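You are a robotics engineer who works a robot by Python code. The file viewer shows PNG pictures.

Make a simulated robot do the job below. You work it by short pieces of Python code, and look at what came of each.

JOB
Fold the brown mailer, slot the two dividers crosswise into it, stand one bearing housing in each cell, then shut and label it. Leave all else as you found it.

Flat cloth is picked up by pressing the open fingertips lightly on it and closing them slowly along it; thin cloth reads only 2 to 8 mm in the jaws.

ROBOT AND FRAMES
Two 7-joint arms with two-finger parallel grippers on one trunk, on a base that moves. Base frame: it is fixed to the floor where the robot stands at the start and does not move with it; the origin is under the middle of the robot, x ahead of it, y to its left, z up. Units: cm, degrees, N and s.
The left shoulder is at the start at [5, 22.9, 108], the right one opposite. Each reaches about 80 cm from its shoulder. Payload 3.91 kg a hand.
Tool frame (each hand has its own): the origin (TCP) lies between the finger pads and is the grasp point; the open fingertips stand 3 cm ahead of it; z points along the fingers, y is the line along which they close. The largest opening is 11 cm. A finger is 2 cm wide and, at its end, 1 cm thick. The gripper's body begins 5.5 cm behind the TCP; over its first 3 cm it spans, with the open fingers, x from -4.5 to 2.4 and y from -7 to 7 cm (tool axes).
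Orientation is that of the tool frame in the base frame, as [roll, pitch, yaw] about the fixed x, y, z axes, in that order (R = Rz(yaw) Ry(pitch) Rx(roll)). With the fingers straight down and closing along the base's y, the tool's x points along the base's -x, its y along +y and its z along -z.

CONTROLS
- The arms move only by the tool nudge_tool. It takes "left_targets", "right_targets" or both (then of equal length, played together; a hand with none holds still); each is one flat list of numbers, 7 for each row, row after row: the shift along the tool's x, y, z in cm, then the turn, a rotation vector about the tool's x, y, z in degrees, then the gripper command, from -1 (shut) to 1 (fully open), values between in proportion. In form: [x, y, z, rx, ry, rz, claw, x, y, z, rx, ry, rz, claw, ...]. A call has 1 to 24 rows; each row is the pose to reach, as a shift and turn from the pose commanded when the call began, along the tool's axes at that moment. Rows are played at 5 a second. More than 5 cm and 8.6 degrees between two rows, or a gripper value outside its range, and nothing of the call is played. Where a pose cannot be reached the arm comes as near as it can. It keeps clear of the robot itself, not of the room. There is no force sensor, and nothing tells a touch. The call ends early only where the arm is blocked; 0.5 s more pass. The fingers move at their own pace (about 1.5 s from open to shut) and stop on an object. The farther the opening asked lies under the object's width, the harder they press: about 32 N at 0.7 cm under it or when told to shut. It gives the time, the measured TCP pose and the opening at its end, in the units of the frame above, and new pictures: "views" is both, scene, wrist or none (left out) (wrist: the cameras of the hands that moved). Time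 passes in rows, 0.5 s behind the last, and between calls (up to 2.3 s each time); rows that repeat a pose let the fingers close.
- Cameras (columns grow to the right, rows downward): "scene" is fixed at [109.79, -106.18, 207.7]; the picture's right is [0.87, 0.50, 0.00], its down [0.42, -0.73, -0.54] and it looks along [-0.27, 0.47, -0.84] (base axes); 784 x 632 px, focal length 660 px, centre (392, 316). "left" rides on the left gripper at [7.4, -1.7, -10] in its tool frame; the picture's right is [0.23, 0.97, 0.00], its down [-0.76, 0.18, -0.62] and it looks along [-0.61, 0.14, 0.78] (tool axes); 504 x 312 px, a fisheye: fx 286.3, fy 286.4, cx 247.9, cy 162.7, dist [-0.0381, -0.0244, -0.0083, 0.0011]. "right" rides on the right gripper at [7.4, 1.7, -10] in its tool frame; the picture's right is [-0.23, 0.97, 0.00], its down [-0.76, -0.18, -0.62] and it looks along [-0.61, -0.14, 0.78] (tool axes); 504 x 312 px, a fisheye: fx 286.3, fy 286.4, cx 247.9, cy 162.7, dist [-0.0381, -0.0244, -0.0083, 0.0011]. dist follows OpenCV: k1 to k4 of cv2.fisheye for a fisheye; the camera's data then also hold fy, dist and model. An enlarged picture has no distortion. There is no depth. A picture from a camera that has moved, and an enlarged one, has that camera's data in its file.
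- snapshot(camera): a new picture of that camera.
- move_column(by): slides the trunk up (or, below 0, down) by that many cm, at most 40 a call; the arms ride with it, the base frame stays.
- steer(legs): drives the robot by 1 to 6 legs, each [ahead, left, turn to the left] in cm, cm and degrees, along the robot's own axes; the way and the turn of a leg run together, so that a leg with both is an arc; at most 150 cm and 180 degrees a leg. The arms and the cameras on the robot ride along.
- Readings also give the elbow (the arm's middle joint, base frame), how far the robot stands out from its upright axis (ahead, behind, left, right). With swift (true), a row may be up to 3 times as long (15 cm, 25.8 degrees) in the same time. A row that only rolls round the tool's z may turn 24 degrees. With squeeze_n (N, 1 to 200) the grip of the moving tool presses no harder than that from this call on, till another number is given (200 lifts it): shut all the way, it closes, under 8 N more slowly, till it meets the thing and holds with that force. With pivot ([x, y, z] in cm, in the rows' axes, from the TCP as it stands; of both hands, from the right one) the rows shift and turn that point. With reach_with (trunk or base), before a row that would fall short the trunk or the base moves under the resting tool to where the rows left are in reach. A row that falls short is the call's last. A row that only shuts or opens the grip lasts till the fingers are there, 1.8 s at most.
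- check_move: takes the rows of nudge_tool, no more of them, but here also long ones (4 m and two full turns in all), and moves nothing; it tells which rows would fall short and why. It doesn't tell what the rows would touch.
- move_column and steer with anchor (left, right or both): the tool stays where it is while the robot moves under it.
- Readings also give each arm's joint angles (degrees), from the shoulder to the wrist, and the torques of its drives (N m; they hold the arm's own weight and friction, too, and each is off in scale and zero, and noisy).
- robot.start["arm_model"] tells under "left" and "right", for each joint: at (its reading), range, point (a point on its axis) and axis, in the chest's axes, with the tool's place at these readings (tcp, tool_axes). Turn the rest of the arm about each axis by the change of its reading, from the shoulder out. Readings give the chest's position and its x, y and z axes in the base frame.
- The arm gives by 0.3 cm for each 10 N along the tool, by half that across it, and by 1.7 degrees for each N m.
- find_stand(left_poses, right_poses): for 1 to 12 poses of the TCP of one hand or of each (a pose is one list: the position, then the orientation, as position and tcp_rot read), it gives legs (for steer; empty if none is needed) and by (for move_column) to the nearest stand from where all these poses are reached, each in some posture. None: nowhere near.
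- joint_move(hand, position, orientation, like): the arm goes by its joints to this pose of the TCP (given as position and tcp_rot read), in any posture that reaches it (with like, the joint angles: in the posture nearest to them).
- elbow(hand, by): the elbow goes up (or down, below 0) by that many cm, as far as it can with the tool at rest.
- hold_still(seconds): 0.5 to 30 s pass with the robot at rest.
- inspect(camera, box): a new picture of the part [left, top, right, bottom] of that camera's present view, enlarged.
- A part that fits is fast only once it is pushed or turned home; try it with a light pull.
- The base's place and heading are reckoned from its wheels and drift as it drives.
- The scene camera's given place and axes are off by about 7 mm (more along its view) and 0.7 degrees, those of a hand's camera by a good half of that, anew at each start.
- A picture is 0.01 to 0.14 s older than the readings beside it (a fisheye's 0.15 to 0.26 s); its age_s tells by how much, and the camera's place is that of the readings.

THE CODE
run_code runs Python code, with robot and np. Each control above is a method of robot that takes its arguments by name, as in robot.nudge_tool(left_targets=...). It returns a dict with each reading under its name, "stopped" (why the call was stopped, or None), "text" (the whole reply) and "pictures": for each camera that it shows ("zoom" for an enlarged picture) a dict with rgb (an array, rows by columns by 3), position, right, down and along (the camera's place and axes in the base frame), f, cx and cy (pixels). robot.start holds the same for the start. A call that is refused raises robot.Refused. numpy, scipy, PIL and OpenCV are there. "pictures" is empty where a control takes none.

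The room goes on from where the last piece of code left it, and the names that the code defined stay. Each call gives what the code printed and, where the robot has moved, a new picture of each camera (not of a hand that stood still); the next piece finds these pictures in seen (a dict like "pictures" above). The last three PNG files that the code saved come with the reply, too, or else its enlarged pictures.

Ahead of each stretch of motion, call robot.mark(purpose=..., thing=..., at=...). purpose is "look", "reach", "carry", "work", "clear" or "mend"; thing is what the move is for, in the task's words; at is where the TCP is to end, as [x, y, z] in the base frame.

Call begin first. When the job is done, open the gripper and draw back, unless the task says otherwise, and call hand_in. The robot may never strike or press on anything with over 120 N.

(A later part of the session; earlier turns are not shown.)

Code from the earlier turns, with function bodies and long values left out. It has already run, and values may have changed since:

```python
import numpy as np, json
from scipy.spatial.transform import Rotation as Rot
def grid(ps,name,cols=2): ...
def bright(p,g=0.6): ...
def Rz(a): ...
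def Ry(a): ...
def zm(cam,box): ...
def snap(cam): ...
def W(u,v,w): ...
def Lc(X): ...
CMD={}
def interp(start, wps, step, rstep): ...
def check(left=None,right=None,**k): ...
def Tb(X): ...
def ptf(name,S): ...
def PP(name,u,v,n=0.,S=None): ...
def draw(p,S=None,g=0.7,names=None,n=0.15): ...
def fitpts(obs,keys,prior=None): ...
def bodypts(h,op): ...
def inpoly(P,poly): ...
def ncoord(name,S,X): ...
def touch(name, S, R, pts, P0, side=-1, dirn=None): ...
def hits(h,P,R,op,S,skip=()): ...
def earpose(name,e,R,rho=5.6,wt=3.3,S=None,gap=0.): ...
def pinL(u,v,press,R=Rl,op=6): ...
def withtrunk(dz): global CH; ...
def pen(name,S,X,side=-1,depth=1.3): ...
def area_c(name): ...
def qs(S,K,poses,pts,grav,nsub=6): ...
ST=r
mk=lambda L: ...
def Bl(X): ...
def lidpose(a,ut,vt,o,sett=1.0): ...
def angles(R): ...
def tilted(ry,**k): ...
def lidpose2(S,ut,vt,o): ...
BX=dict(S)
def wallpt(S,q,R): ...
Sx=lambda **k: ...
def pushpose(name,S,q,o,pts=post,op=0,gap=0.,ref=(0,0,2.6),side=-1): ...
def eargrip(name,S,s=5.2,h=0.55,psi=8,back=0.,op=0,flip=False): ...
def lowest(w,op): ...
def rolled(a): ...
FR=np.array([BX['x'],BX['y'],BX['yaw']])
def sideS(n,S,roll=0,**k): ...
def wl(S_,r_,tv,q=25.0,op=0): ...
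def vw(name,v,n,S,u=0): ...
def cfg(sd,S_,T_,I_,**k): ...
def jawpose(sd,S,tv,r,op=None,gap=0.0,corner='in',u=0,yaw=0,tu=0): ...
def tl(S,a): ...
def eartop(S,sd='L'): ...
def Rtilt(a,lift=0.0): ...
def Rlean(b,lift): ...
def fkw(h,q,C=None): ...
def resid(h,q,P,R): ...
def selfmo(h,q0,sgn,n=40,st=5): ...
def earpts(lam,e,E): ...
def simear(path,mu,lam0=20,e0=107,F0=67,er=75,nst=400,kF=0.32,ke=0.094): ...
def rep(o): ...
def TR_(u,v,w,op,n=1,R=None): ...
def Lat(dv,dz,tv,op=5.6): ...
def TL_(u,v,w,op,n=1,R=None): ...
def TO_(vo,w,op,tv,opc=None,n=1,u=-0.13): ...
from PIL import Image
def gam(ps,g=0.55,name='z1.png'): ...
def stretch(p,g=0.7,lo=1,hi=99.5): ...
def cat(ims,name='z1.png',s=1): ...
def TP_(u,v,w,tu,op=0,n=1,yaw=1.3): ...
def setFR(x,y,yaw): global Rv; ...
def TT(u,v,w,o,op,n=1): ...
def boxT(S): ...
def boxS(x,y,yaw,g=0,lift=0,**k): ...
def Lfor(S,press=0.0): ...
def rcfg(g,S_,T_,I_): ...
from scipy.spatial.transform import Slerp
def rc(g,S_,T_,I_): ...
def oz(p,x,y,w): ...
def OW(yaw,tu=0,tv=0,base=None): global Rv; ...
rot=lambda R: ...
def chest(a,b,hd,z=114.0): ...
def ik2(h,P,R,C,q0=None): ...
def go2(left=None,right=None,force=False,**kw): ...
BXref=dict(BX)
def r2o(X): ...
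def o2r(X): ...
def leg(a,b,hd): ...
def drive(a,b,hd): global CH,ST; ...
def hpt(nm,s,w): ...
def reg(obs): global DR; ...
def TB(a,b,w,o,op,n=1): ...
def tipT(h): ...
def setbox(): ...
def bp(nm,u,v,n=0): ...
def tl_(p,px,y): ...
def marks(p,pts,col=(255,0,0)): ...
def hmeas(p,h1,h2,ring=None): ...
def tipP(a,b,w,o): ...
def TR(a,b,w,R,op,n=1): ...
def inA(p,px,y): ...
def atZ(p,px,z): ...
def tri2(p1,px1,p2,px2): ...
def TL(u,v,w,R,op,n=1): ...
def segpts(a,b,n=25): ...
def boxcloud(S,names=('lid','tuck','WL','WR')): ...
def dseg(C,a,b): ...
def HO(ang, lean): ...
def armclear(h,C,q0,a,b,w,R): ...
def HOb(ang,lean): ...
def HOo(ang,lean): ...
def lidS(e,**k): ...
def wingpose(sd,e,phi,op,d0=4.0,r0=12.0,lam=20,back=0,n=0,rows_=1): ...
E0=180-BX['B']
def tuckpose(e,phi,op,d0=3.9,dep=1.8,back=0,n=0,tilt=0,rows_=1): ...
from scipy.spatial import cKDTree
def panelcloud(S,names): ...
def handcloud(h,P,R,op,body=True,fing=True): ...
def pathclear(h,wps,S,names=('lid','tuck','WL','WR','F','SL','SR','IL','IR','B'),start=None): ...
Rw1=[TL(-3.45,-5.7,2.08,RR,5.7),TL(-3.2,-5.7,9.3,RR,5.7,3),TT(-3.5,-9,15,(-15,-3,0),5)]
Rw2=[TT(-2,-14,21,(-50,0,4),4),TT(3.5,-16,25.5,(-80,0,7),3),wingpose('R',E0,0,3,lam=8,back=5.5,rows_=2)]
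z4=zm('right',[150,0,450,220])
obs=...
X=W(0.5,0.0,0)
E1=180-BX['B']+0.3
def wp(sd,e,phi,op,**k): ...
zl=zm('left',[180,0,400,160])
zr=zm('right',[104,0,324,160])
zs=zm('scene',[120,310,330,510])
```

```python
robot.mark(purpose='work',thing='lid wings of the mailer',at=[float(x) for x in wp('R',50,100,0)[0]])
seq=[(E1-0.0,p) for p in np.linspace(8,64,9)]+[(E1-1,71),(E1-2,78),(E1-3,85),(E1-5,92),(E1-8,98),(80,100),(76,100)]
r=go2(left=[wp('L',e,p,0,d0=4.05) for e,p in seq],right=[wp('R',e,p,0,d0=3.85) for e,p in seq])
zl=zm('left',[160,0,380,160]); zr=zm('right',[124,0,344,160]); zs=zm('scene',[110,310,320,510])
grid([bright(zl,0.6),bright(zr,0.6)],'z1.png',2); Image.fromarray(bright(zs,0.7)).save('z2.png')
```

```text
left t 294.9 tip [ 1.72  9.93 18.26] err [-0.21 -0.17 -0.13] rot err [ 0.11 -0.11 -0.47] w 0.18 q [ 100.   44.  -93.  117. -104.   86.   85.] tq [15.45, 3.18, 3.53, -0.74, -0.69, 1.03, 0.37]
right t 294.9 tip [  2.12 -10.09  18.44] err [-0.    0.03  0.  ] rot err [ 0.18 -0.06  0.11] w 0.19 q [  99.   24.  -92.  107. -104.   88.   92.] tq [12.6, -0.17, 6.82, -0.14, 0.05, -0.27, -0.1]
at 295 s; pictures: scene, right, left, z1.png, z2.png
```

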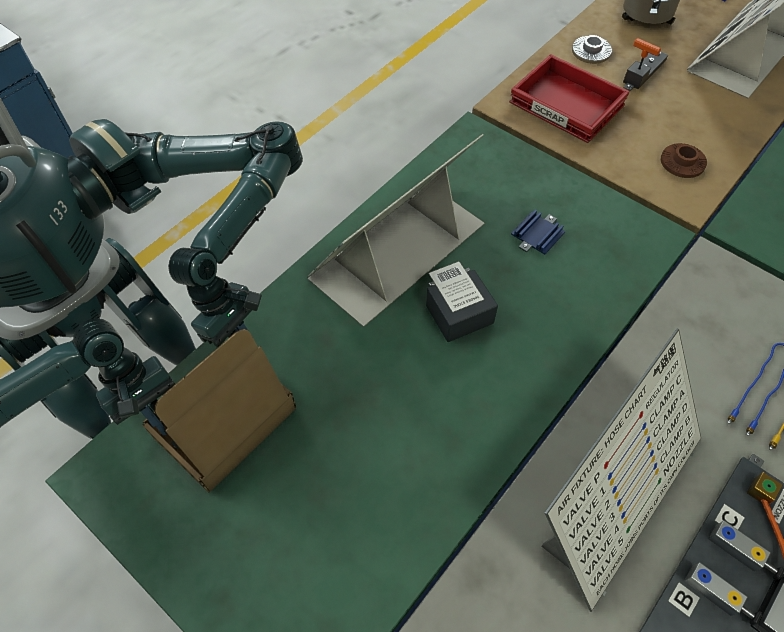

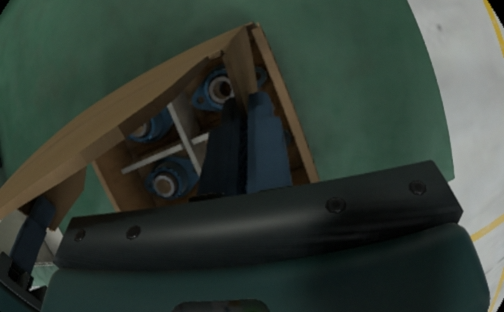

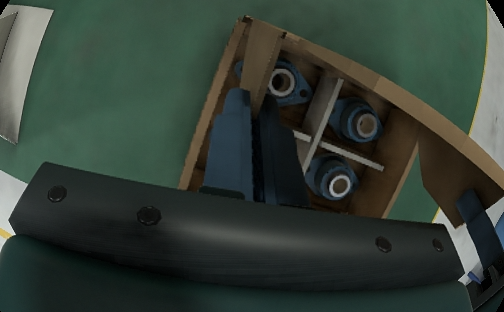

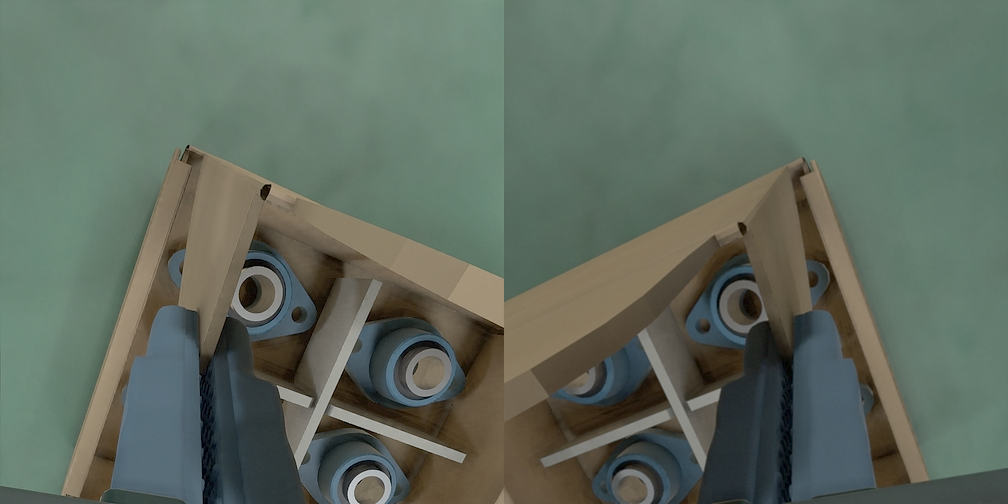

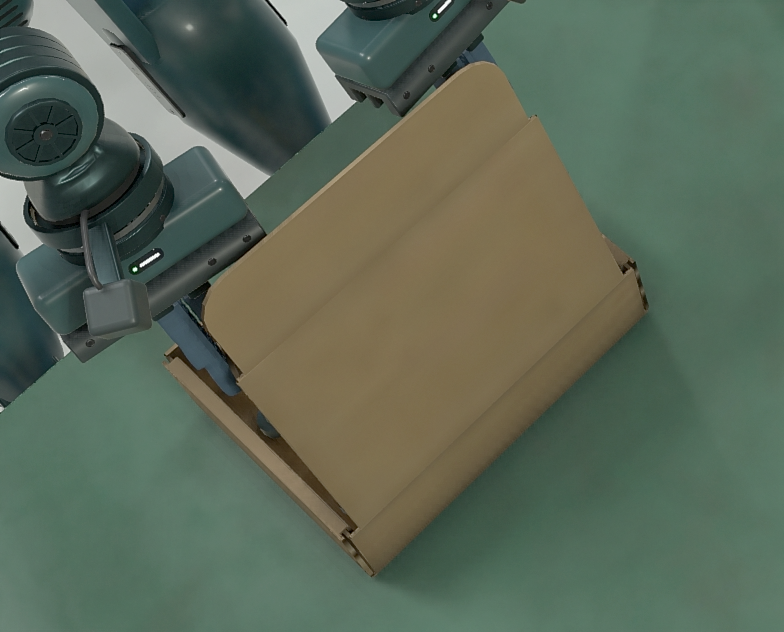

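```python
seq=[(e,99) for e in (72,68,64,60,55,50)]
r=go2(left=[wp('L',e,p,0,d0=4.05) for e,p in seq],right=[wp('R',e,p,0,d0=3.85) for e,p in seq])
zl=zm('left',[160,0,380,160]); zr=zm('right',[124,0,344,160]); zs=zm('scene',[110,310,320,510])
grid([bright(zl,0.6),bright(zr,0.6)],'z1.png',2); Image.fromarray(bright(zs,0.7)).save('z2.png')
```

```text
left t 296.7 tip [-2.31  9.97 14.27] err [-0.21 -0.19 -0.06] rot err [ 0.19 -0.43 -0.35] w 0.18 q [  90.   47. -105.  141. -150.   90.  110.] tq [12.45, 2.16, 2.29, 1.12, -0.46, 1.08, 0.34]
right t 296.7 tip [ -1.97 -10.12  14.59] err [-0.02  0.07  0.14] rot err [-0.13 -0.45  0.36] w 0.2 q [  94.   23. -106.  130. -142.   94.  120.] tq [9.85, 1.03, 5.01, -0.29, -0.21, 0.27, 0.07]
at 297 s; pictures: scene, right, left, z1.png, z2.png
```

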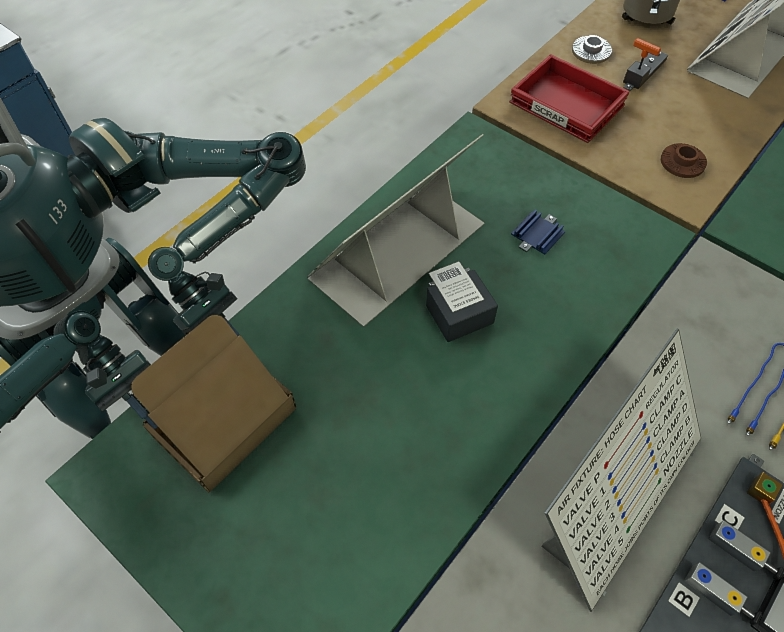

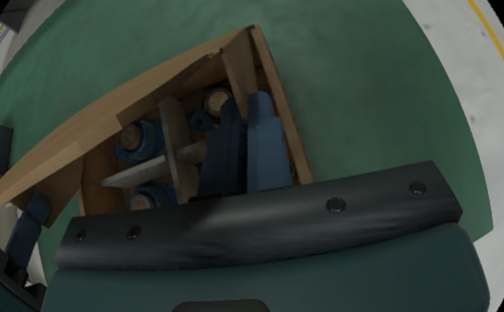

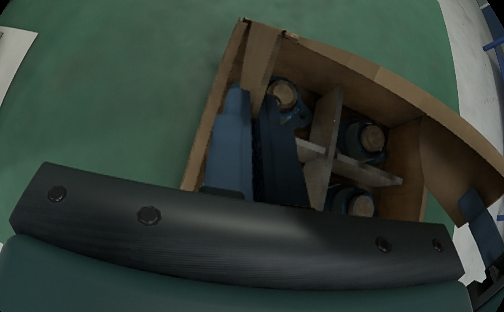

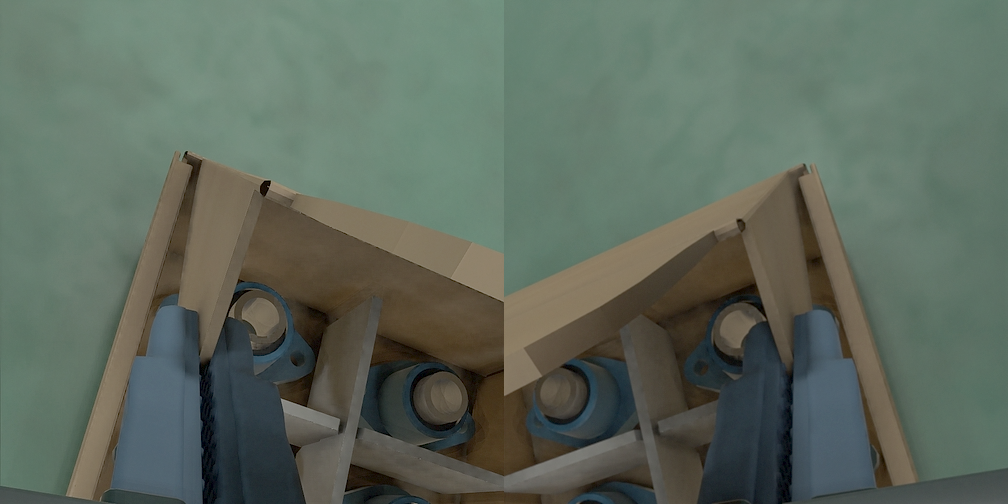

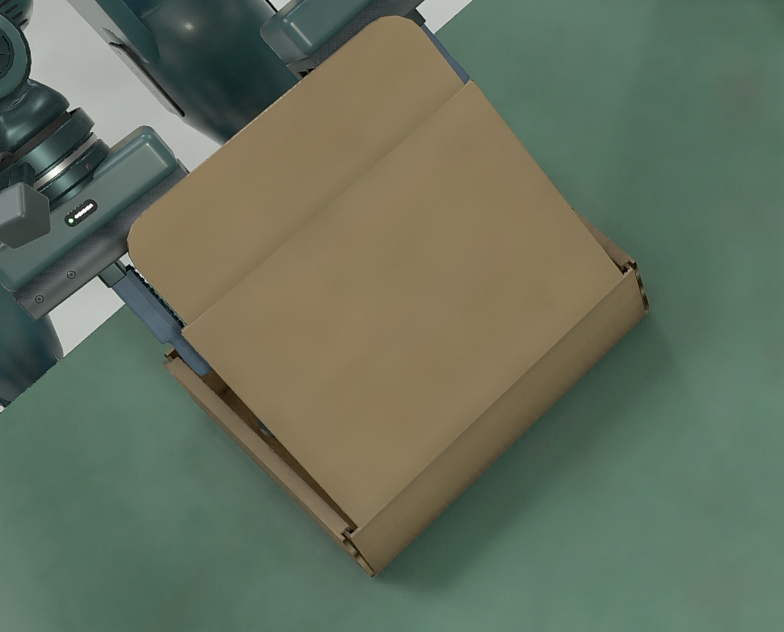

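```python
S50=lidS(50,WL=90,WR=90)
def pivotW(wp_,deg,shift=(0,0,0),op=None,n=1):
    P,R,o,_=wp_; Wr=P-R[:,2]*19; R2=R@Ry(deg); return (Wr+R2[:,2]*19+Rz(FR[2])@np.array(shift,float),R2,o if op is None else op,n)
l0=wp('L',50,95,2.6,d0=4.05); r0=wp('R',50,95,2.6,d0=3.85)
l1=pivotW(l0,-10,(0,0,0.5)); print(Lc(l1[0]+3*l1[1][:,2]),angles(l1[1]))
Lw=[l0,l1,TT(-5,16,14,(170,28,0),2),TT(-4,19,20,(110,10,0),0.5),TT(-4,17,24,(10,0,0),0)]
r1=wp('R',50,95,2.6,d0=3.85,back=3.5)
tp=tuckpose(50,0,3.2,dep=1.6,back=4.5); print(angles(r1[1]),angles(tp[1]),np.degrees(np.linalg.norm(Rot.from_matrix(r1[1].T@tp[1]).as_rotvec())))
sl=Slerp([0,1],Rot.from_matrix([r1[1],tp[1]]))
Rw=[r0,r1,TL(-5.5,-15,17.5,sl(0.2).as_matrix(),3),TL(-5,-16,21,sl(0.65).as_matrix(),3.2),tp]
print(pathclear('left',Lw,S50)); print(pathclear('right',Rw,S50)); check(left=Lw); check(right=Rw)
```

```text
[-4.94 10.11 12.18] [-175.1   38.    -0.2]
[174.3  48.   -1. ] [130.   0.  90.] 122.14566336631054
[(0.9, 2.3), (0.7, 2.3), (0.8, 1.9), (0.1, 3.0), (1.0, 3.3), (3.1, 3.1), (3.4, 3.1), (3.9, 3.3), (4.4, 3.5), (4.9, 4.0), (5.5, 4.6), (6.2, 5.4), (6.8, 6.2), (7.4, 7.0), (7.3, 7.5), (7.0, 7.6), (6.7, 7.7), (6.5, 8.1), (6.3, 8.2), (6.2, 8.2), (6.1, 8.1), (5.9, 7.9), (5.8, 7.8), (5.7, 7.6), (5.6, 7.5), (5.5, 7.4), (5.5, 7.4)]
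[(0.9, 2.0), (1.5, 2.8), (1.4, 2.4), (1.9, 2.6), (3.1, 4.0), (3.4, 4.8), (3.5, 5.7), (3.6, 6.7), (3.9, 7.8), (3.8, 9.1), (4.0, 10.1), (4.3, 11.0), (4.0, 11.0), (3.8, 11.1), (3.6, 11.0), (3.5, 10.9), (3.3, 10.7), (3.3, 10.2)]
27 rows: every row is in reach
18 rows: every row is in reach
at 297 s; pictures: scene
```

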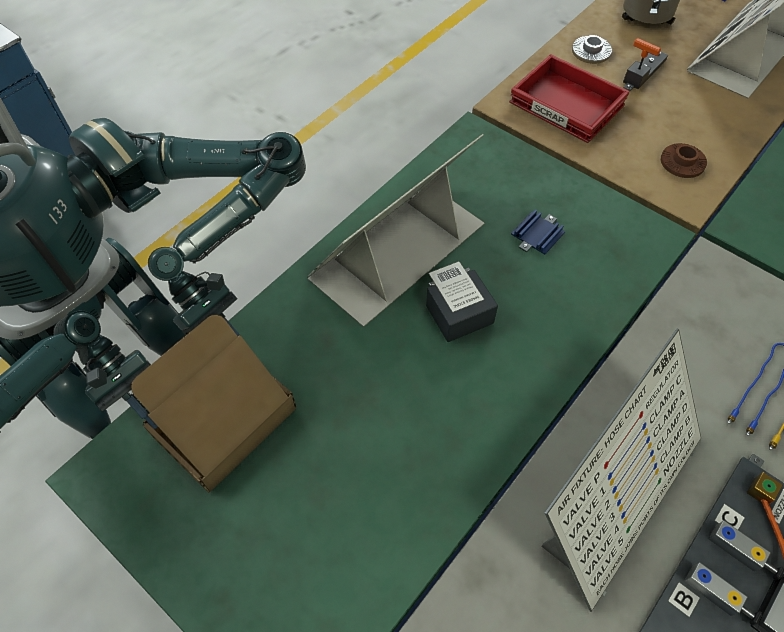

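```python
l1=pivotW(l0,-12,(0,0,0.7))
Lw=[l0,l1,TT(-5.7,15,12.3,(178,33,0),2),TT(-5,19,17,(140,18,0),1),TT(-4,19,22,(80,6,0),0),TT(-4,17,24,(10,0,0),0)]
print(pathclear('left',Lw,S50)); check(left=Lw)
tw=[tuckpose(e,p,0,dep=1.6) for e,p in [(50,0),(48,35),(45,70),(40,100),(28,100),(18.5,100)]]
check(right=Rw+tw)
q=np.array(ST['right_joint angles'],float)
for P,R,o in interp(CMD['right'],Rw+tw,4.5,8.2)[::2]:
    q,er,pts=ik2('right',P,R,ST,q); print(np.round(q).astype(int),round(er,2),np.round(Lc(pts[3])))
```

```text
[(0.9, 2.3), (0.7, 2.3), (1.1, 1.8), (0.7, 3.4), (2.3, 4.6), (2.9, 4.2), (3.8, 4.1), (4.7, 4.2), (5.7, 4.5), (6.7, 5.0), (6.8, 5.6), (7.0, 6.2), (7.2, 6.7), (7.5, 7.3), (7.5, 7.5), (7.4, 7.7), (7.3, 8.0), (7.4, 8.5), (7.1, 8.8), (6.9, 8.8), (6.6, 8.6), (6.4, 8.3), (6.1, 8.1), (5.9, 7.8), (5.7, 7.6), (5.6, 7.5), (5.5, 7.4)]
27 rows: every row is in reach
38 rows: every row is in reach
[  95   24 -107  131 -141   93  116] 0.0 [-12. -39.  37.]
[  97   32 -101  139 -134   90  117] 0.0 [-14. -43.  38.]
[  96   50  -95  141 -124   72  109] 0.0 [-20. -50.  37.]
[  94   59  -92  137 -109   59  101] 0.0 [-24. -53.  36.]
[ 90  65 -88 131 -90  49  88] 0.0 [-26. -55.  35.]
[ 83  69 -84 124 -68  45  73] 0.0 [-28. -56.  33.]
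[ 75  69 -79 119 -49  44  62] 0.0 [-28. -56.  32.]
[ 67  67 -75 114 -34  44  53] 0.0 [-28. -55.  30.]
[ 59  64 -70 110 -20  46  47] 0.0 [-28. -55.  27.]
[ 57  56 -70 110 -18  40  47] 0.0 [-25. -52.  25.]
[ 52  56 -67 111 -21  40  33] 0.0 [-26. -52.  24.]
[ 47  55 -63 111 -24  40  19] 0.0 [-27. -52.  22.]
[ 43  55 -59 111 -27  41   5] 0.0 [-27. -52.  21.]
[ 39  53 -56 110 -30  43  -9] 0.0 [-28. -52.  20.]
[ 34  51 -53 109 -33  44 -24] 0.0 [-29. -51.  18.]
[ 31  49 -50 108 -36  46 -37] 0.0 [-29. -50.  17.]
[ 29  47 -47 106 -39  48 -51] 0.0 [-29. -49.  16.]
[ 24  45 -44 104 -42  50 -65] 0.0 [-30. -49.  14.]
[ 20  43 -42 102 -44  52 -79] 0.0 [-32. -48.  13.]
at 297 s; pictures: scene
```

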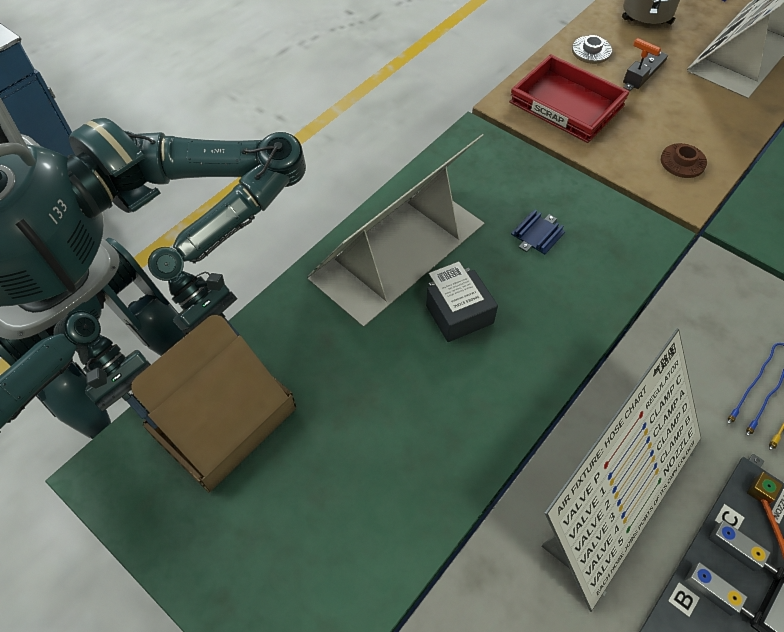

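```python
robot.mark(purpose='reach',thing='tuck flap of the mailer',at=[float(x) for x in tuckpose(50,0,0,dep=1.6)[0]])
r=go2(left=Lw,right=Rw,pad=True)
pl,pr=snap('left'),snap('right'); zs=zm('scene',[110,310,320,510])
nm=['lid','tuck','WL','WR','F']
grid([draw(pl,S=S50,g=0.6,names=nm,n=0),draw(pr,S=S50,g=0.6,names=nm,n=0)],'z1.png',2); Image.fromarray(bright(zs,0.7)).save('z2.png')
```

```text
left t 303.4 tip [-3.95 16.87 24.  ] err [ 0.04 -0.14  0.  ] rot err [ 0.21 -0.06 -0.13] w 0.0 q [ 109.   53.  -92.  110.  -74.   98. -111.] tq [14.07, -2.92, 3.2, -0.31, 0.0, 0.13, 0.18]
right t 303.4 tip [ -4.43 -13.15  23.36] err [-0.06 -0.05  0.14] rot err [-0.06 -0.1  -0.06] w 3.17 q [ 59.  63. -73. 108. -11.  46.  42.] tq [10.08, 3.28, 7.48, 1.43, 0.71, -0.01, -0.1]
at 303 s; pictures: scene, right, left, z1.png, z2.png
```

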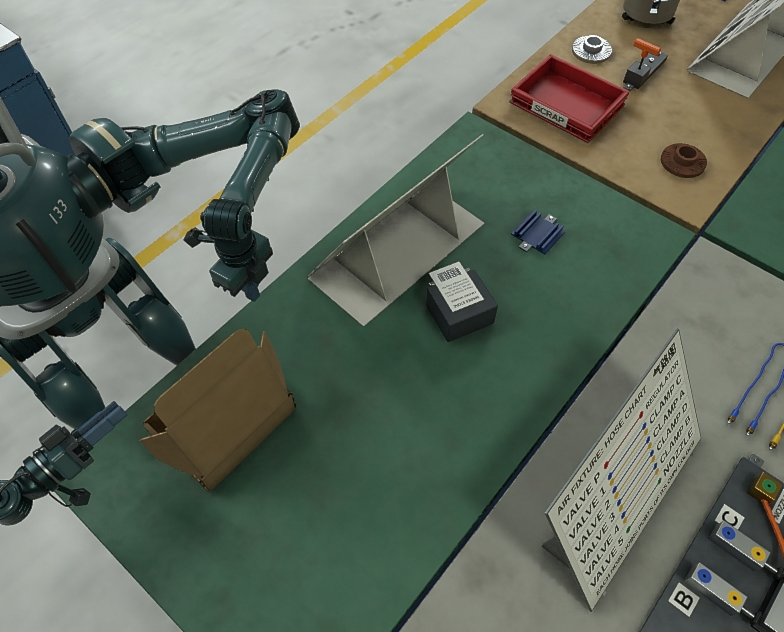

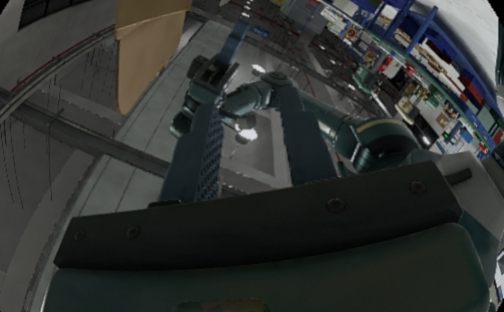

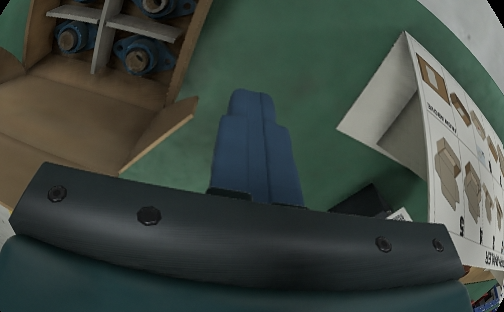

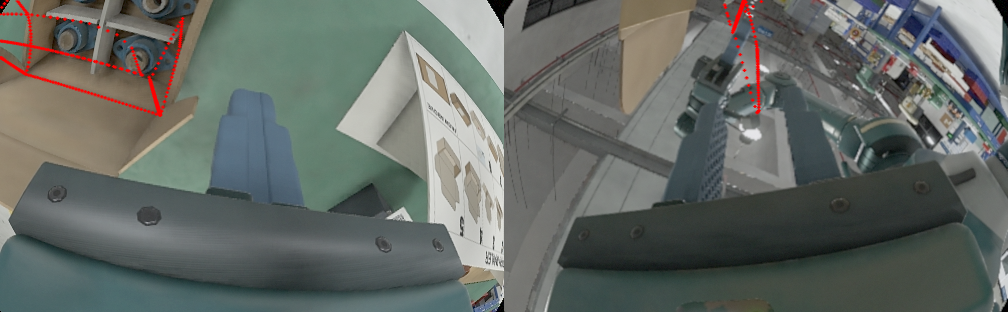

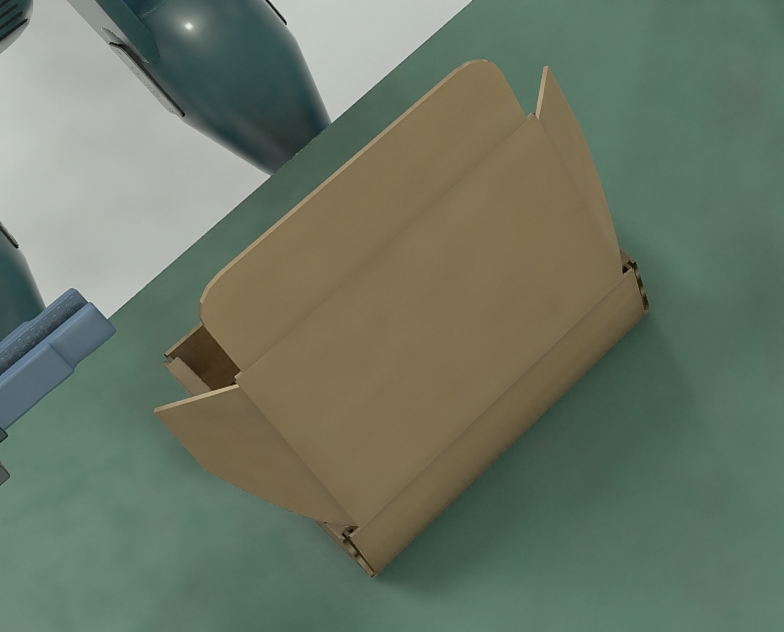

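```python
zl=zm('left',[100,70,220,190]); zr=zm('right',[90,0,220,130])
grid([bright(zl,0.6),bright(zr,0.6)],'z1.png',2)
keep=dict(BX); BX.update(x=BXref['x'],y=BXref['y'],yaw=BXref['yaw'],lid=17,WL=50,WR=50)
fitpts([(zs,'WL',(29.2,17.12,0),(546,67)),(zs,'WR',(29.2,-17.12,0),(156,411)),(zs,'lid',(32.2,10.8,-0.15),(534,115)),(zs,'lid',(32.2,-10.8,-0.15),(238,378)),(zs,'tuck',(38.8,8.2,-0.15),(471,63)),(zs,'tuck',(38.8,-8.2,-0.15),(215,279)),(zs,'base',(8.5,-11.9,-0.15),(374,577)),(zs,'base',(8.5,11.9,-0.15),(648,311))],['x','y','yaw','lid','tuck','WL','WR'])
Ssc=dict(BX); BX.update(keep); Image.fromarray(draw(zs,S=Ssc,names=['lid','tuck','WL','WR','F','B'],n=0)).save('z2.png')
```

```text
{'x': np.float64(51.83), 'y': np.float64(-77.8), 'yaw': np.float64(-11.2), 'lid': np.float64(17.61), 'tuck': np.float64(-1.26), 'WL': np.float64(53.98), 'WR': np.float64(52.74)} res cm [-0.02 -0.06 -0.09 -0.03  0.22 -0.17 -0.04  0.03 -0.42  0.29  0.42 -0.21 -0.11  0.13  0.04  0.03]
at 303 s; pictures: z1.png, z2.png
```

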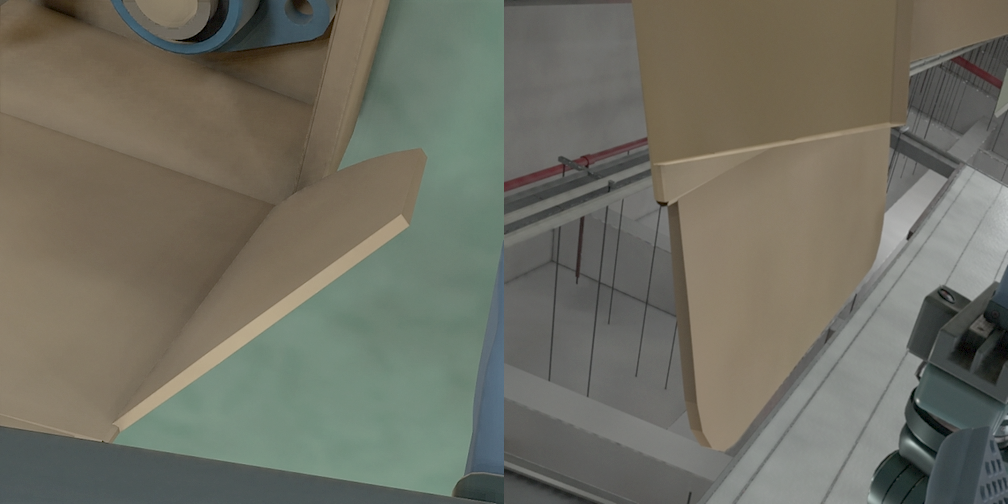

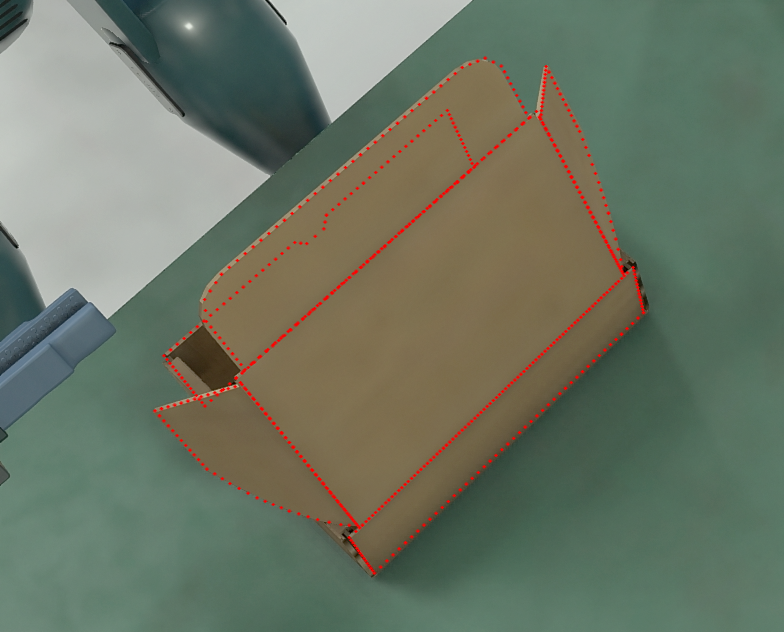

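```python
BX.update(lid=17.6,WL=54,WR=53); keep=dict(BX)
obs=[(zl,'WL',(29.2,17.12,0),(406,220)),(zl,'WL',(22.9,17.12,0),(423,153)),(zl,'WL',(31.5,10.8,0),(118,426)),(zr,'WR',(31.5,-10.8,0),(156,203)),(zr,'WR',(29.2,-17.12,0),(393,125)),(zr,'tuck',(36.9,-10.2,0),(188,402))]
fitpts(obs,['lid','WL','WR'])
E2=180-BX['B']-BX['lid']; print('e',E2)
def pushR(e,phi,gap=0.0,dc=5.0,r0=11.5,rows_=1):
    # shut right fingertips pointing +v against the right wing's outer face
    S=lidS(e,WR=phi); Rl,tl=ptf('lid',S); z=np.array([0,1.,0]); x=np.array([-1.,0,0]); R=Rl@np.c_[x,np.cross(z,x),z]
    ph=np.radians(phi)
    dep=dc*np.sin(min(ph,np.pi/2))-0.15*np.cos(min(ph,np.pi/2))-1.0       # centre of the tip, off the lid's plane
    edge=dep+1 if phi<=90 else dep-1
    v=-(10.8+(edge*np.cos(ph)+0.15)/np.sin(ph))-gap
    tip=Rl@np.array([15.72+r0,v,dep])+tl
    return (tip-3*R[:,2],R,0,rows_)
S2=dict(BX)
Rw=[TL(-2,-16.5,21,pushR(60,53)[1],1.5),pushR(E2,BX['WR'],gap=2.2,rows_=2),pushR(E2,BX['WR'],gap=0.5)]
Lw=[TT(-2,16,25,(70,8,0),2),wp('L',E2,BX['WL'],3,back=5.5),wp('L',E2,BX['WL'],2.6,rows_=3)]
print(pathclear('right',Rw,S2)); print(pathclear('left',Lw,S2)); check(left=Lw,right=Rw); print(angles(Lw[1][1]),Lc(Lw[1][0]+3*Lw[1][1][:,2]),Lc(Rw[-1][0]+3*Rw[-1][1][:,2]))
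for e,p in [(E2,53),(E2,75),(E2,90),(E2,97),(62,97),(50,97)]:
    P,R,_,_=pushR(e,p); T=cKDTree(panelcloud(lidS(e,WR=p),['WR'])); print(e,p,np.round(Lc(P+3*R[:,2]),2),round(T.query(handcloud('right',P,R,0,body=False))[0].min(),2),round(handcloud('right',P,R,0)[:,2].min()-80,1))
```

```text
{'lid': np.float64(18.31), 'WL': np.float64(54.04), 'WR': np.float64(54.75)} res cm [ 0.14 -0.14  0.13 -0.06  0.22  0.07 -0.25 -0.54 -0.    0.17  0.11  0.63]
e 74.75954109009885
[(3.3, 8.4), (2.6, 9.7), (1.8, 9.3), (1.9, 9.1), (0.5, 7.4)]
[(5.8, 4.4), (5.7, 4.4), (5.7, 4.6), (5.6, 4.8), (5.6, 4.8), (5.6, 4.7), (5.4, 4.9), (5.3, 5.2), (5.0, 5.5), (4.8, 5.9), (4.6, 6.1), (4.4, 6.3), (4.2, 6.4), (4.1, 6.5), (3.9, 6.4), (3.7, 6.2), (3.5, 6.0), (3.4, 5.7), (1.9, 4.5), (1.4, 3.7), (1.3, 2.5)]
21 rows: every row is in reach
[142.4  21.7  -5. ] [ 0.39 13.6  23.52] [  2.81 -14.31  17.92]
74.75954109009885 53 [  2.9  -13.93  17.94] 0.24 6.9
74.75954109009885 75 [  2.05 -12.24  17.71] 0.23 6.7
74.75954109009885 90 [  1.84 -10.95  17.65] 0.17 6.6
74.75954109009885 97 [  1.84 -10.58  17.65] 0.2 6.6
62 97 [ -0.21 -10.58  15.89] 0.2 5.0
50 97 [ -1.73 -10.58  13.85] 0.2 3.6
at 303 s; pictures: scene
```

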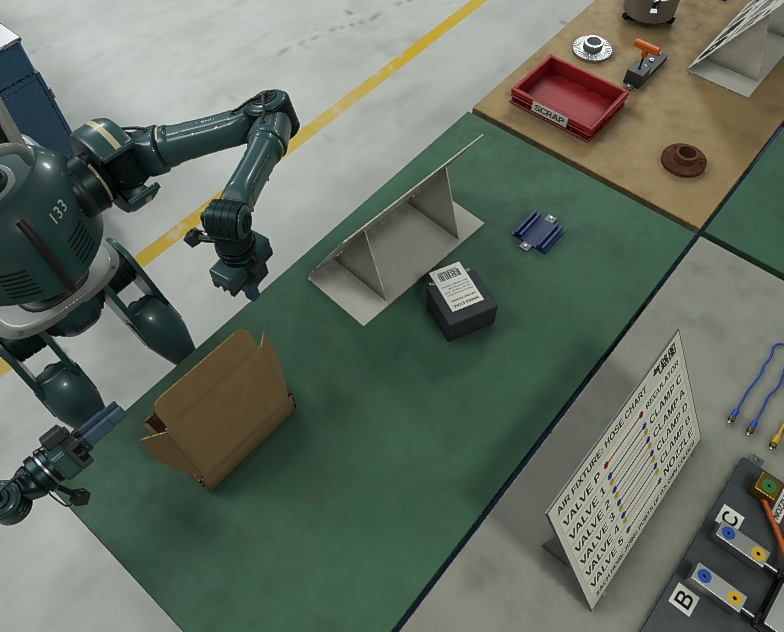

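```python
robot.mark(purpose='mend',thing='lid wings of the mailer',at=[float(x) for x in Lw[-1][0]])
r=go2(left=Lw,right=Rw)
r=go2(left=[wp('L',E2,BX['WL'],0)])
zl=zm('left',[160,0,380,160]); zr=zm('right',[124,0,344,160]); zs=zm('scene',[110,310,320,510])
grid([bright(zl,0.6),bright(zr,0.6)],'z1.png',2); Image.fromarray(bright(zs,0.7)).save('z2.png')
```

```text
left t 308.2 tip [ 2.33 13.22 18.29] err [-0.09  0.07 -0.14] rot err [0.   0.1  0.22] w 2.58 q [ 108.   52. -103.  118.  -98.   73.   32.] tq [14.33, -1.29, 3.52, 0.26, -0.24, -0.13, 0.12]
right t 308.2 tip [  2.52 -14.44  17.97] err [-0.28 -0.14  0.04] rot err [ 0.11 -0.16  0.18] w 0.0 q [ 62.  52. -79.  86.  -8.  58.  60.] tq [11.98, 3.46, 7.65, 1.22, 0.85, 0.14, -0.11]
left t 309.0 tip [ 2.35 13.26 18.33] err [-0.07  0.11 -0.1 ] rot err [ 0.    0.1  -0.38] w 0.16 q [ 108.   52. -103.  118.  -97.   73.   31.] tq [13.66, -0.76, 3.38, -0.22, -0.22, 0.08, 0.13]
at 309 s; pictures: scene, right, left, z1.png, z2.png
```

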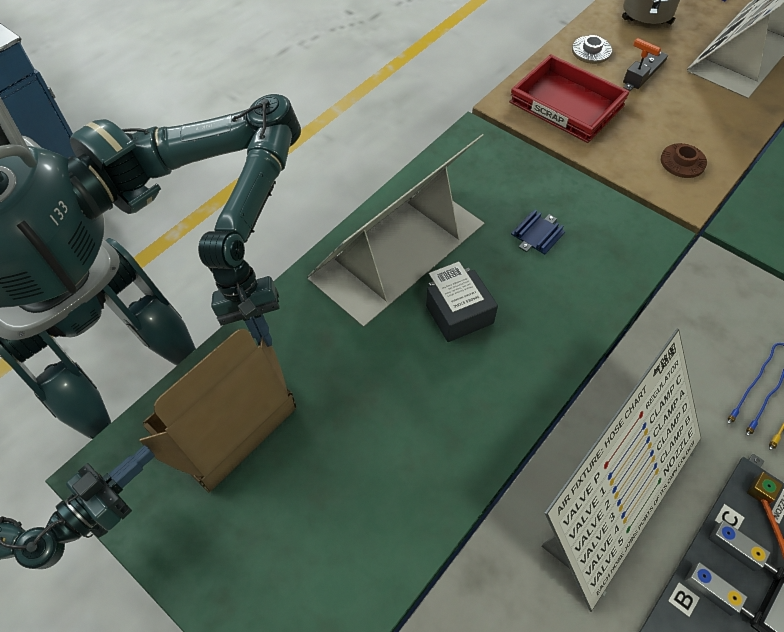

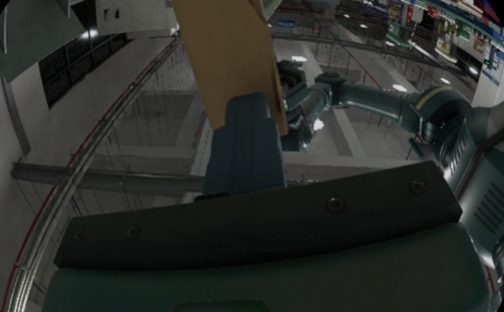

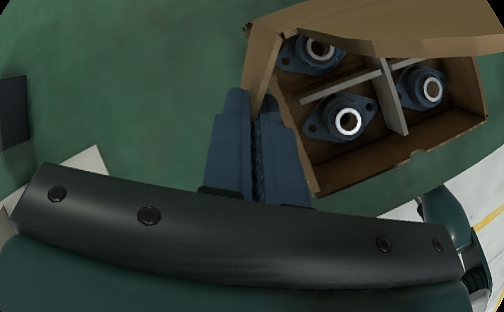

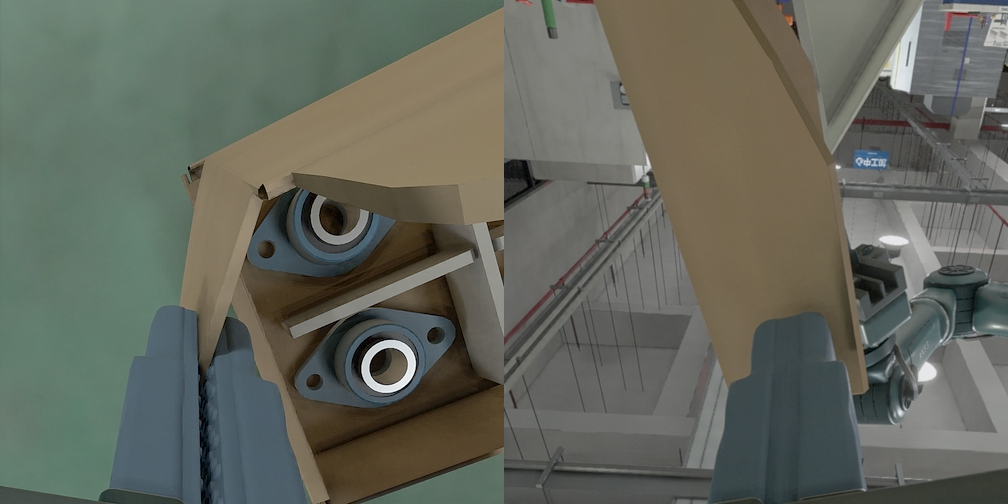

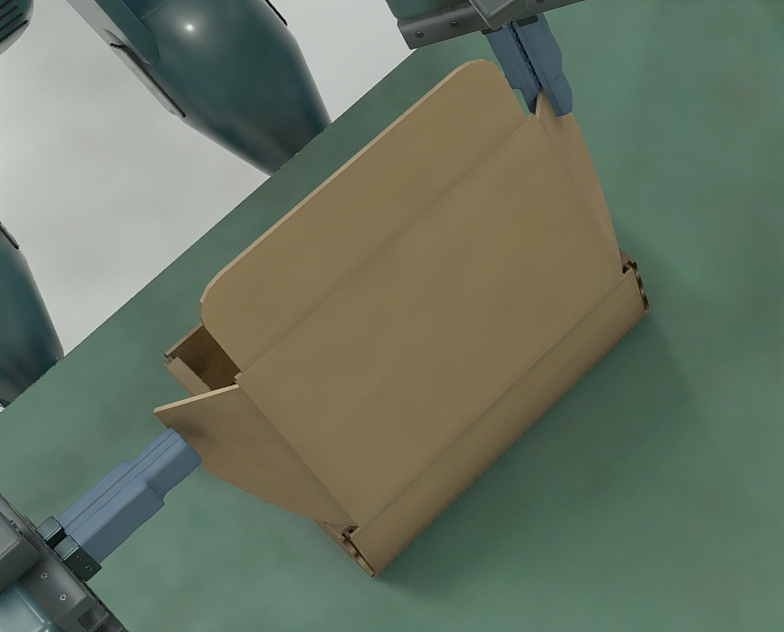

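```python
robot.mark(purpose='work',thing='lid wings of the mailer',at=[float(x) for x in wp('L',50,99,0)[0]])
seq=[(75.5,60),(76.5,67),(77,74),(77,81),(77,88),(76.5,95),(75,100),(72,100)]
r=go2(left=[wp('L',e,p,0,d0=4.05) for e,p in seq],right=[pushR(e,p) for e,p in seq])
zl=zm('left',[160,0,380,160]); zr=zm('right',[124,0,344,160]); zs=zm('scene',[110,310,320,510])
grid([bright(zl,0.6),bright(zr,0.6)],'z1.png',2); Image.fromarray(bright(zs,0.7)).save('z2.png')
```

```text
left t 311.2 tip [ 1.13  9.97 17.8 ] err [-0.05 -0.13 -0.07] rot err [ 0.2   0.45 -0.1 ] w 0.16 q [ 107.   44. -103.  121. -105.   79.   90.] tq [17.31, 0.6, 4.09, -0.45, -0.78, 0.5, 0.22]
right t 311.2 tip [  1.36 -10.54  17.35] err [-0.02 -0.11  0.04] rot err [-0.03 -0.1  -0.24] w 0.0 q [ 60.  49. -78.  91. -10.  50.  57.] tq [11.74, 0.42, 6.71, 2.61, 0.49, 0.52, -0.16]
at 311 s; pictures: scene, right, left, z1.png, z2.png
```

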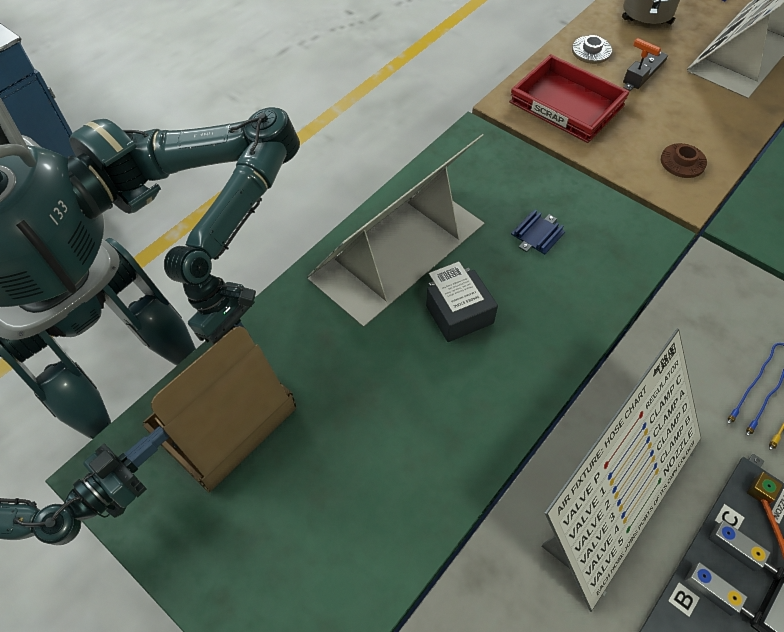

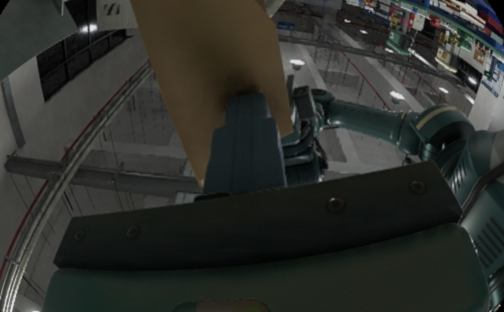

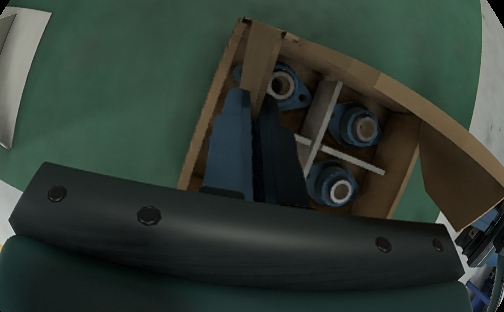

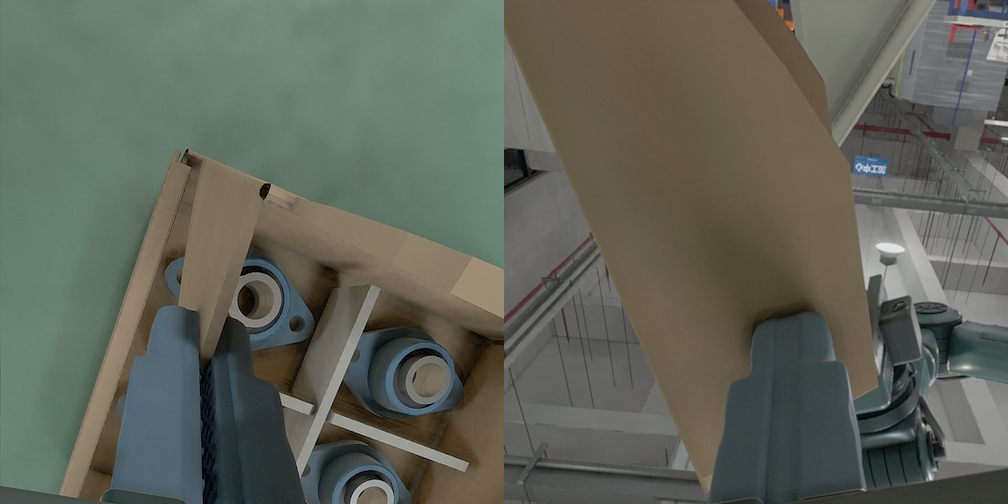

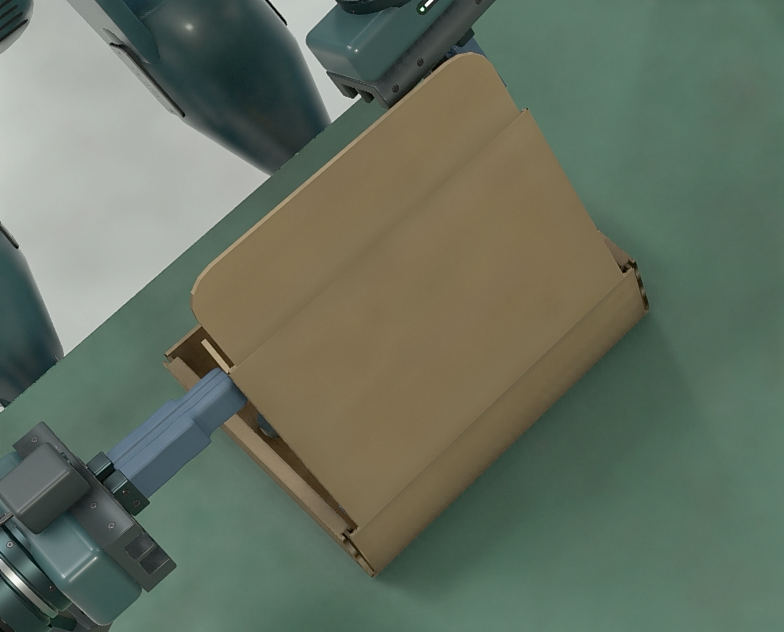

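```python
seq=[(e,99) for e in (68,64,60,56,52)]
r=go2(left=[wp('L',e,p,0,d0=4.05) for e,p in seq],right=[pushR(e,p) for e,p in seq])
S52=lidS(52,WL=99,WR=88)
Rw=[pushR(52,90,gap=2.3,rows_=2),tuckpose(52,0,3.2,dep=1.6,back=4.3,rows_=3)]
print(pathclear('right',Rw,S52))
robot.mark(purpose='reach',thing='tuck flap of the mailer',at=[float(x) for x in tuckpose(52,0,0,dep=1.6)[0]])
r=go2(right=Rw)
zr=zm('right',[160,0,340,180]); zs=zm('scene',[110,310,320,510])
grid([bright(zr,0.6),draw(zr,S=S52,g=0.6,names=['lid','tuck','WR'],n=0)],'z1.png',2); Image.fromarray(bright(zs,0.7)).save('z2.png')
```

```text
left t 312.6 tip [-1.92 10.08 14.8 ] err [-0.04 -0.1   0.11] rot err [ 0.38 -0.14 -0.13] w 0.16 q [ 101.   45. -112.  140. -142.   85.  113.] tq [12.02, 0.04, 2.4, 1.48, -0.34, 1.2, 0.39]
right t 312.6 tip [ -1.46 -10.59  14.27] err [ 0.04 -0.12  0.06] rot err [-0.06 -0.1  -0.16] w 0.0 q [ 51.  51. -74.  94. -14.  49.  35.] tq [11.55, 1.51, 7.04, 3.09, 0.69, 0.12, -0.06]
[(0.9, 8.4), (2.3, 9.7), (2.2, 9.7), (2.2, 9.7), (3.1, 10.0)]
right t 314.2 tip [ -3.86 -12.86  23.7 ] err [-0.05  0.04  0.04] rot err [-0.12  0.1  -0.28] w 3.24 q [ 60.  62. -73. 108. -12.  46.  46.] tq [9.76, 2.63, 7.86, 1.14, 0.83, 0.07, -0.15]
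at 314 s; pictures: scene, right, left, z1.png, z2.png
```

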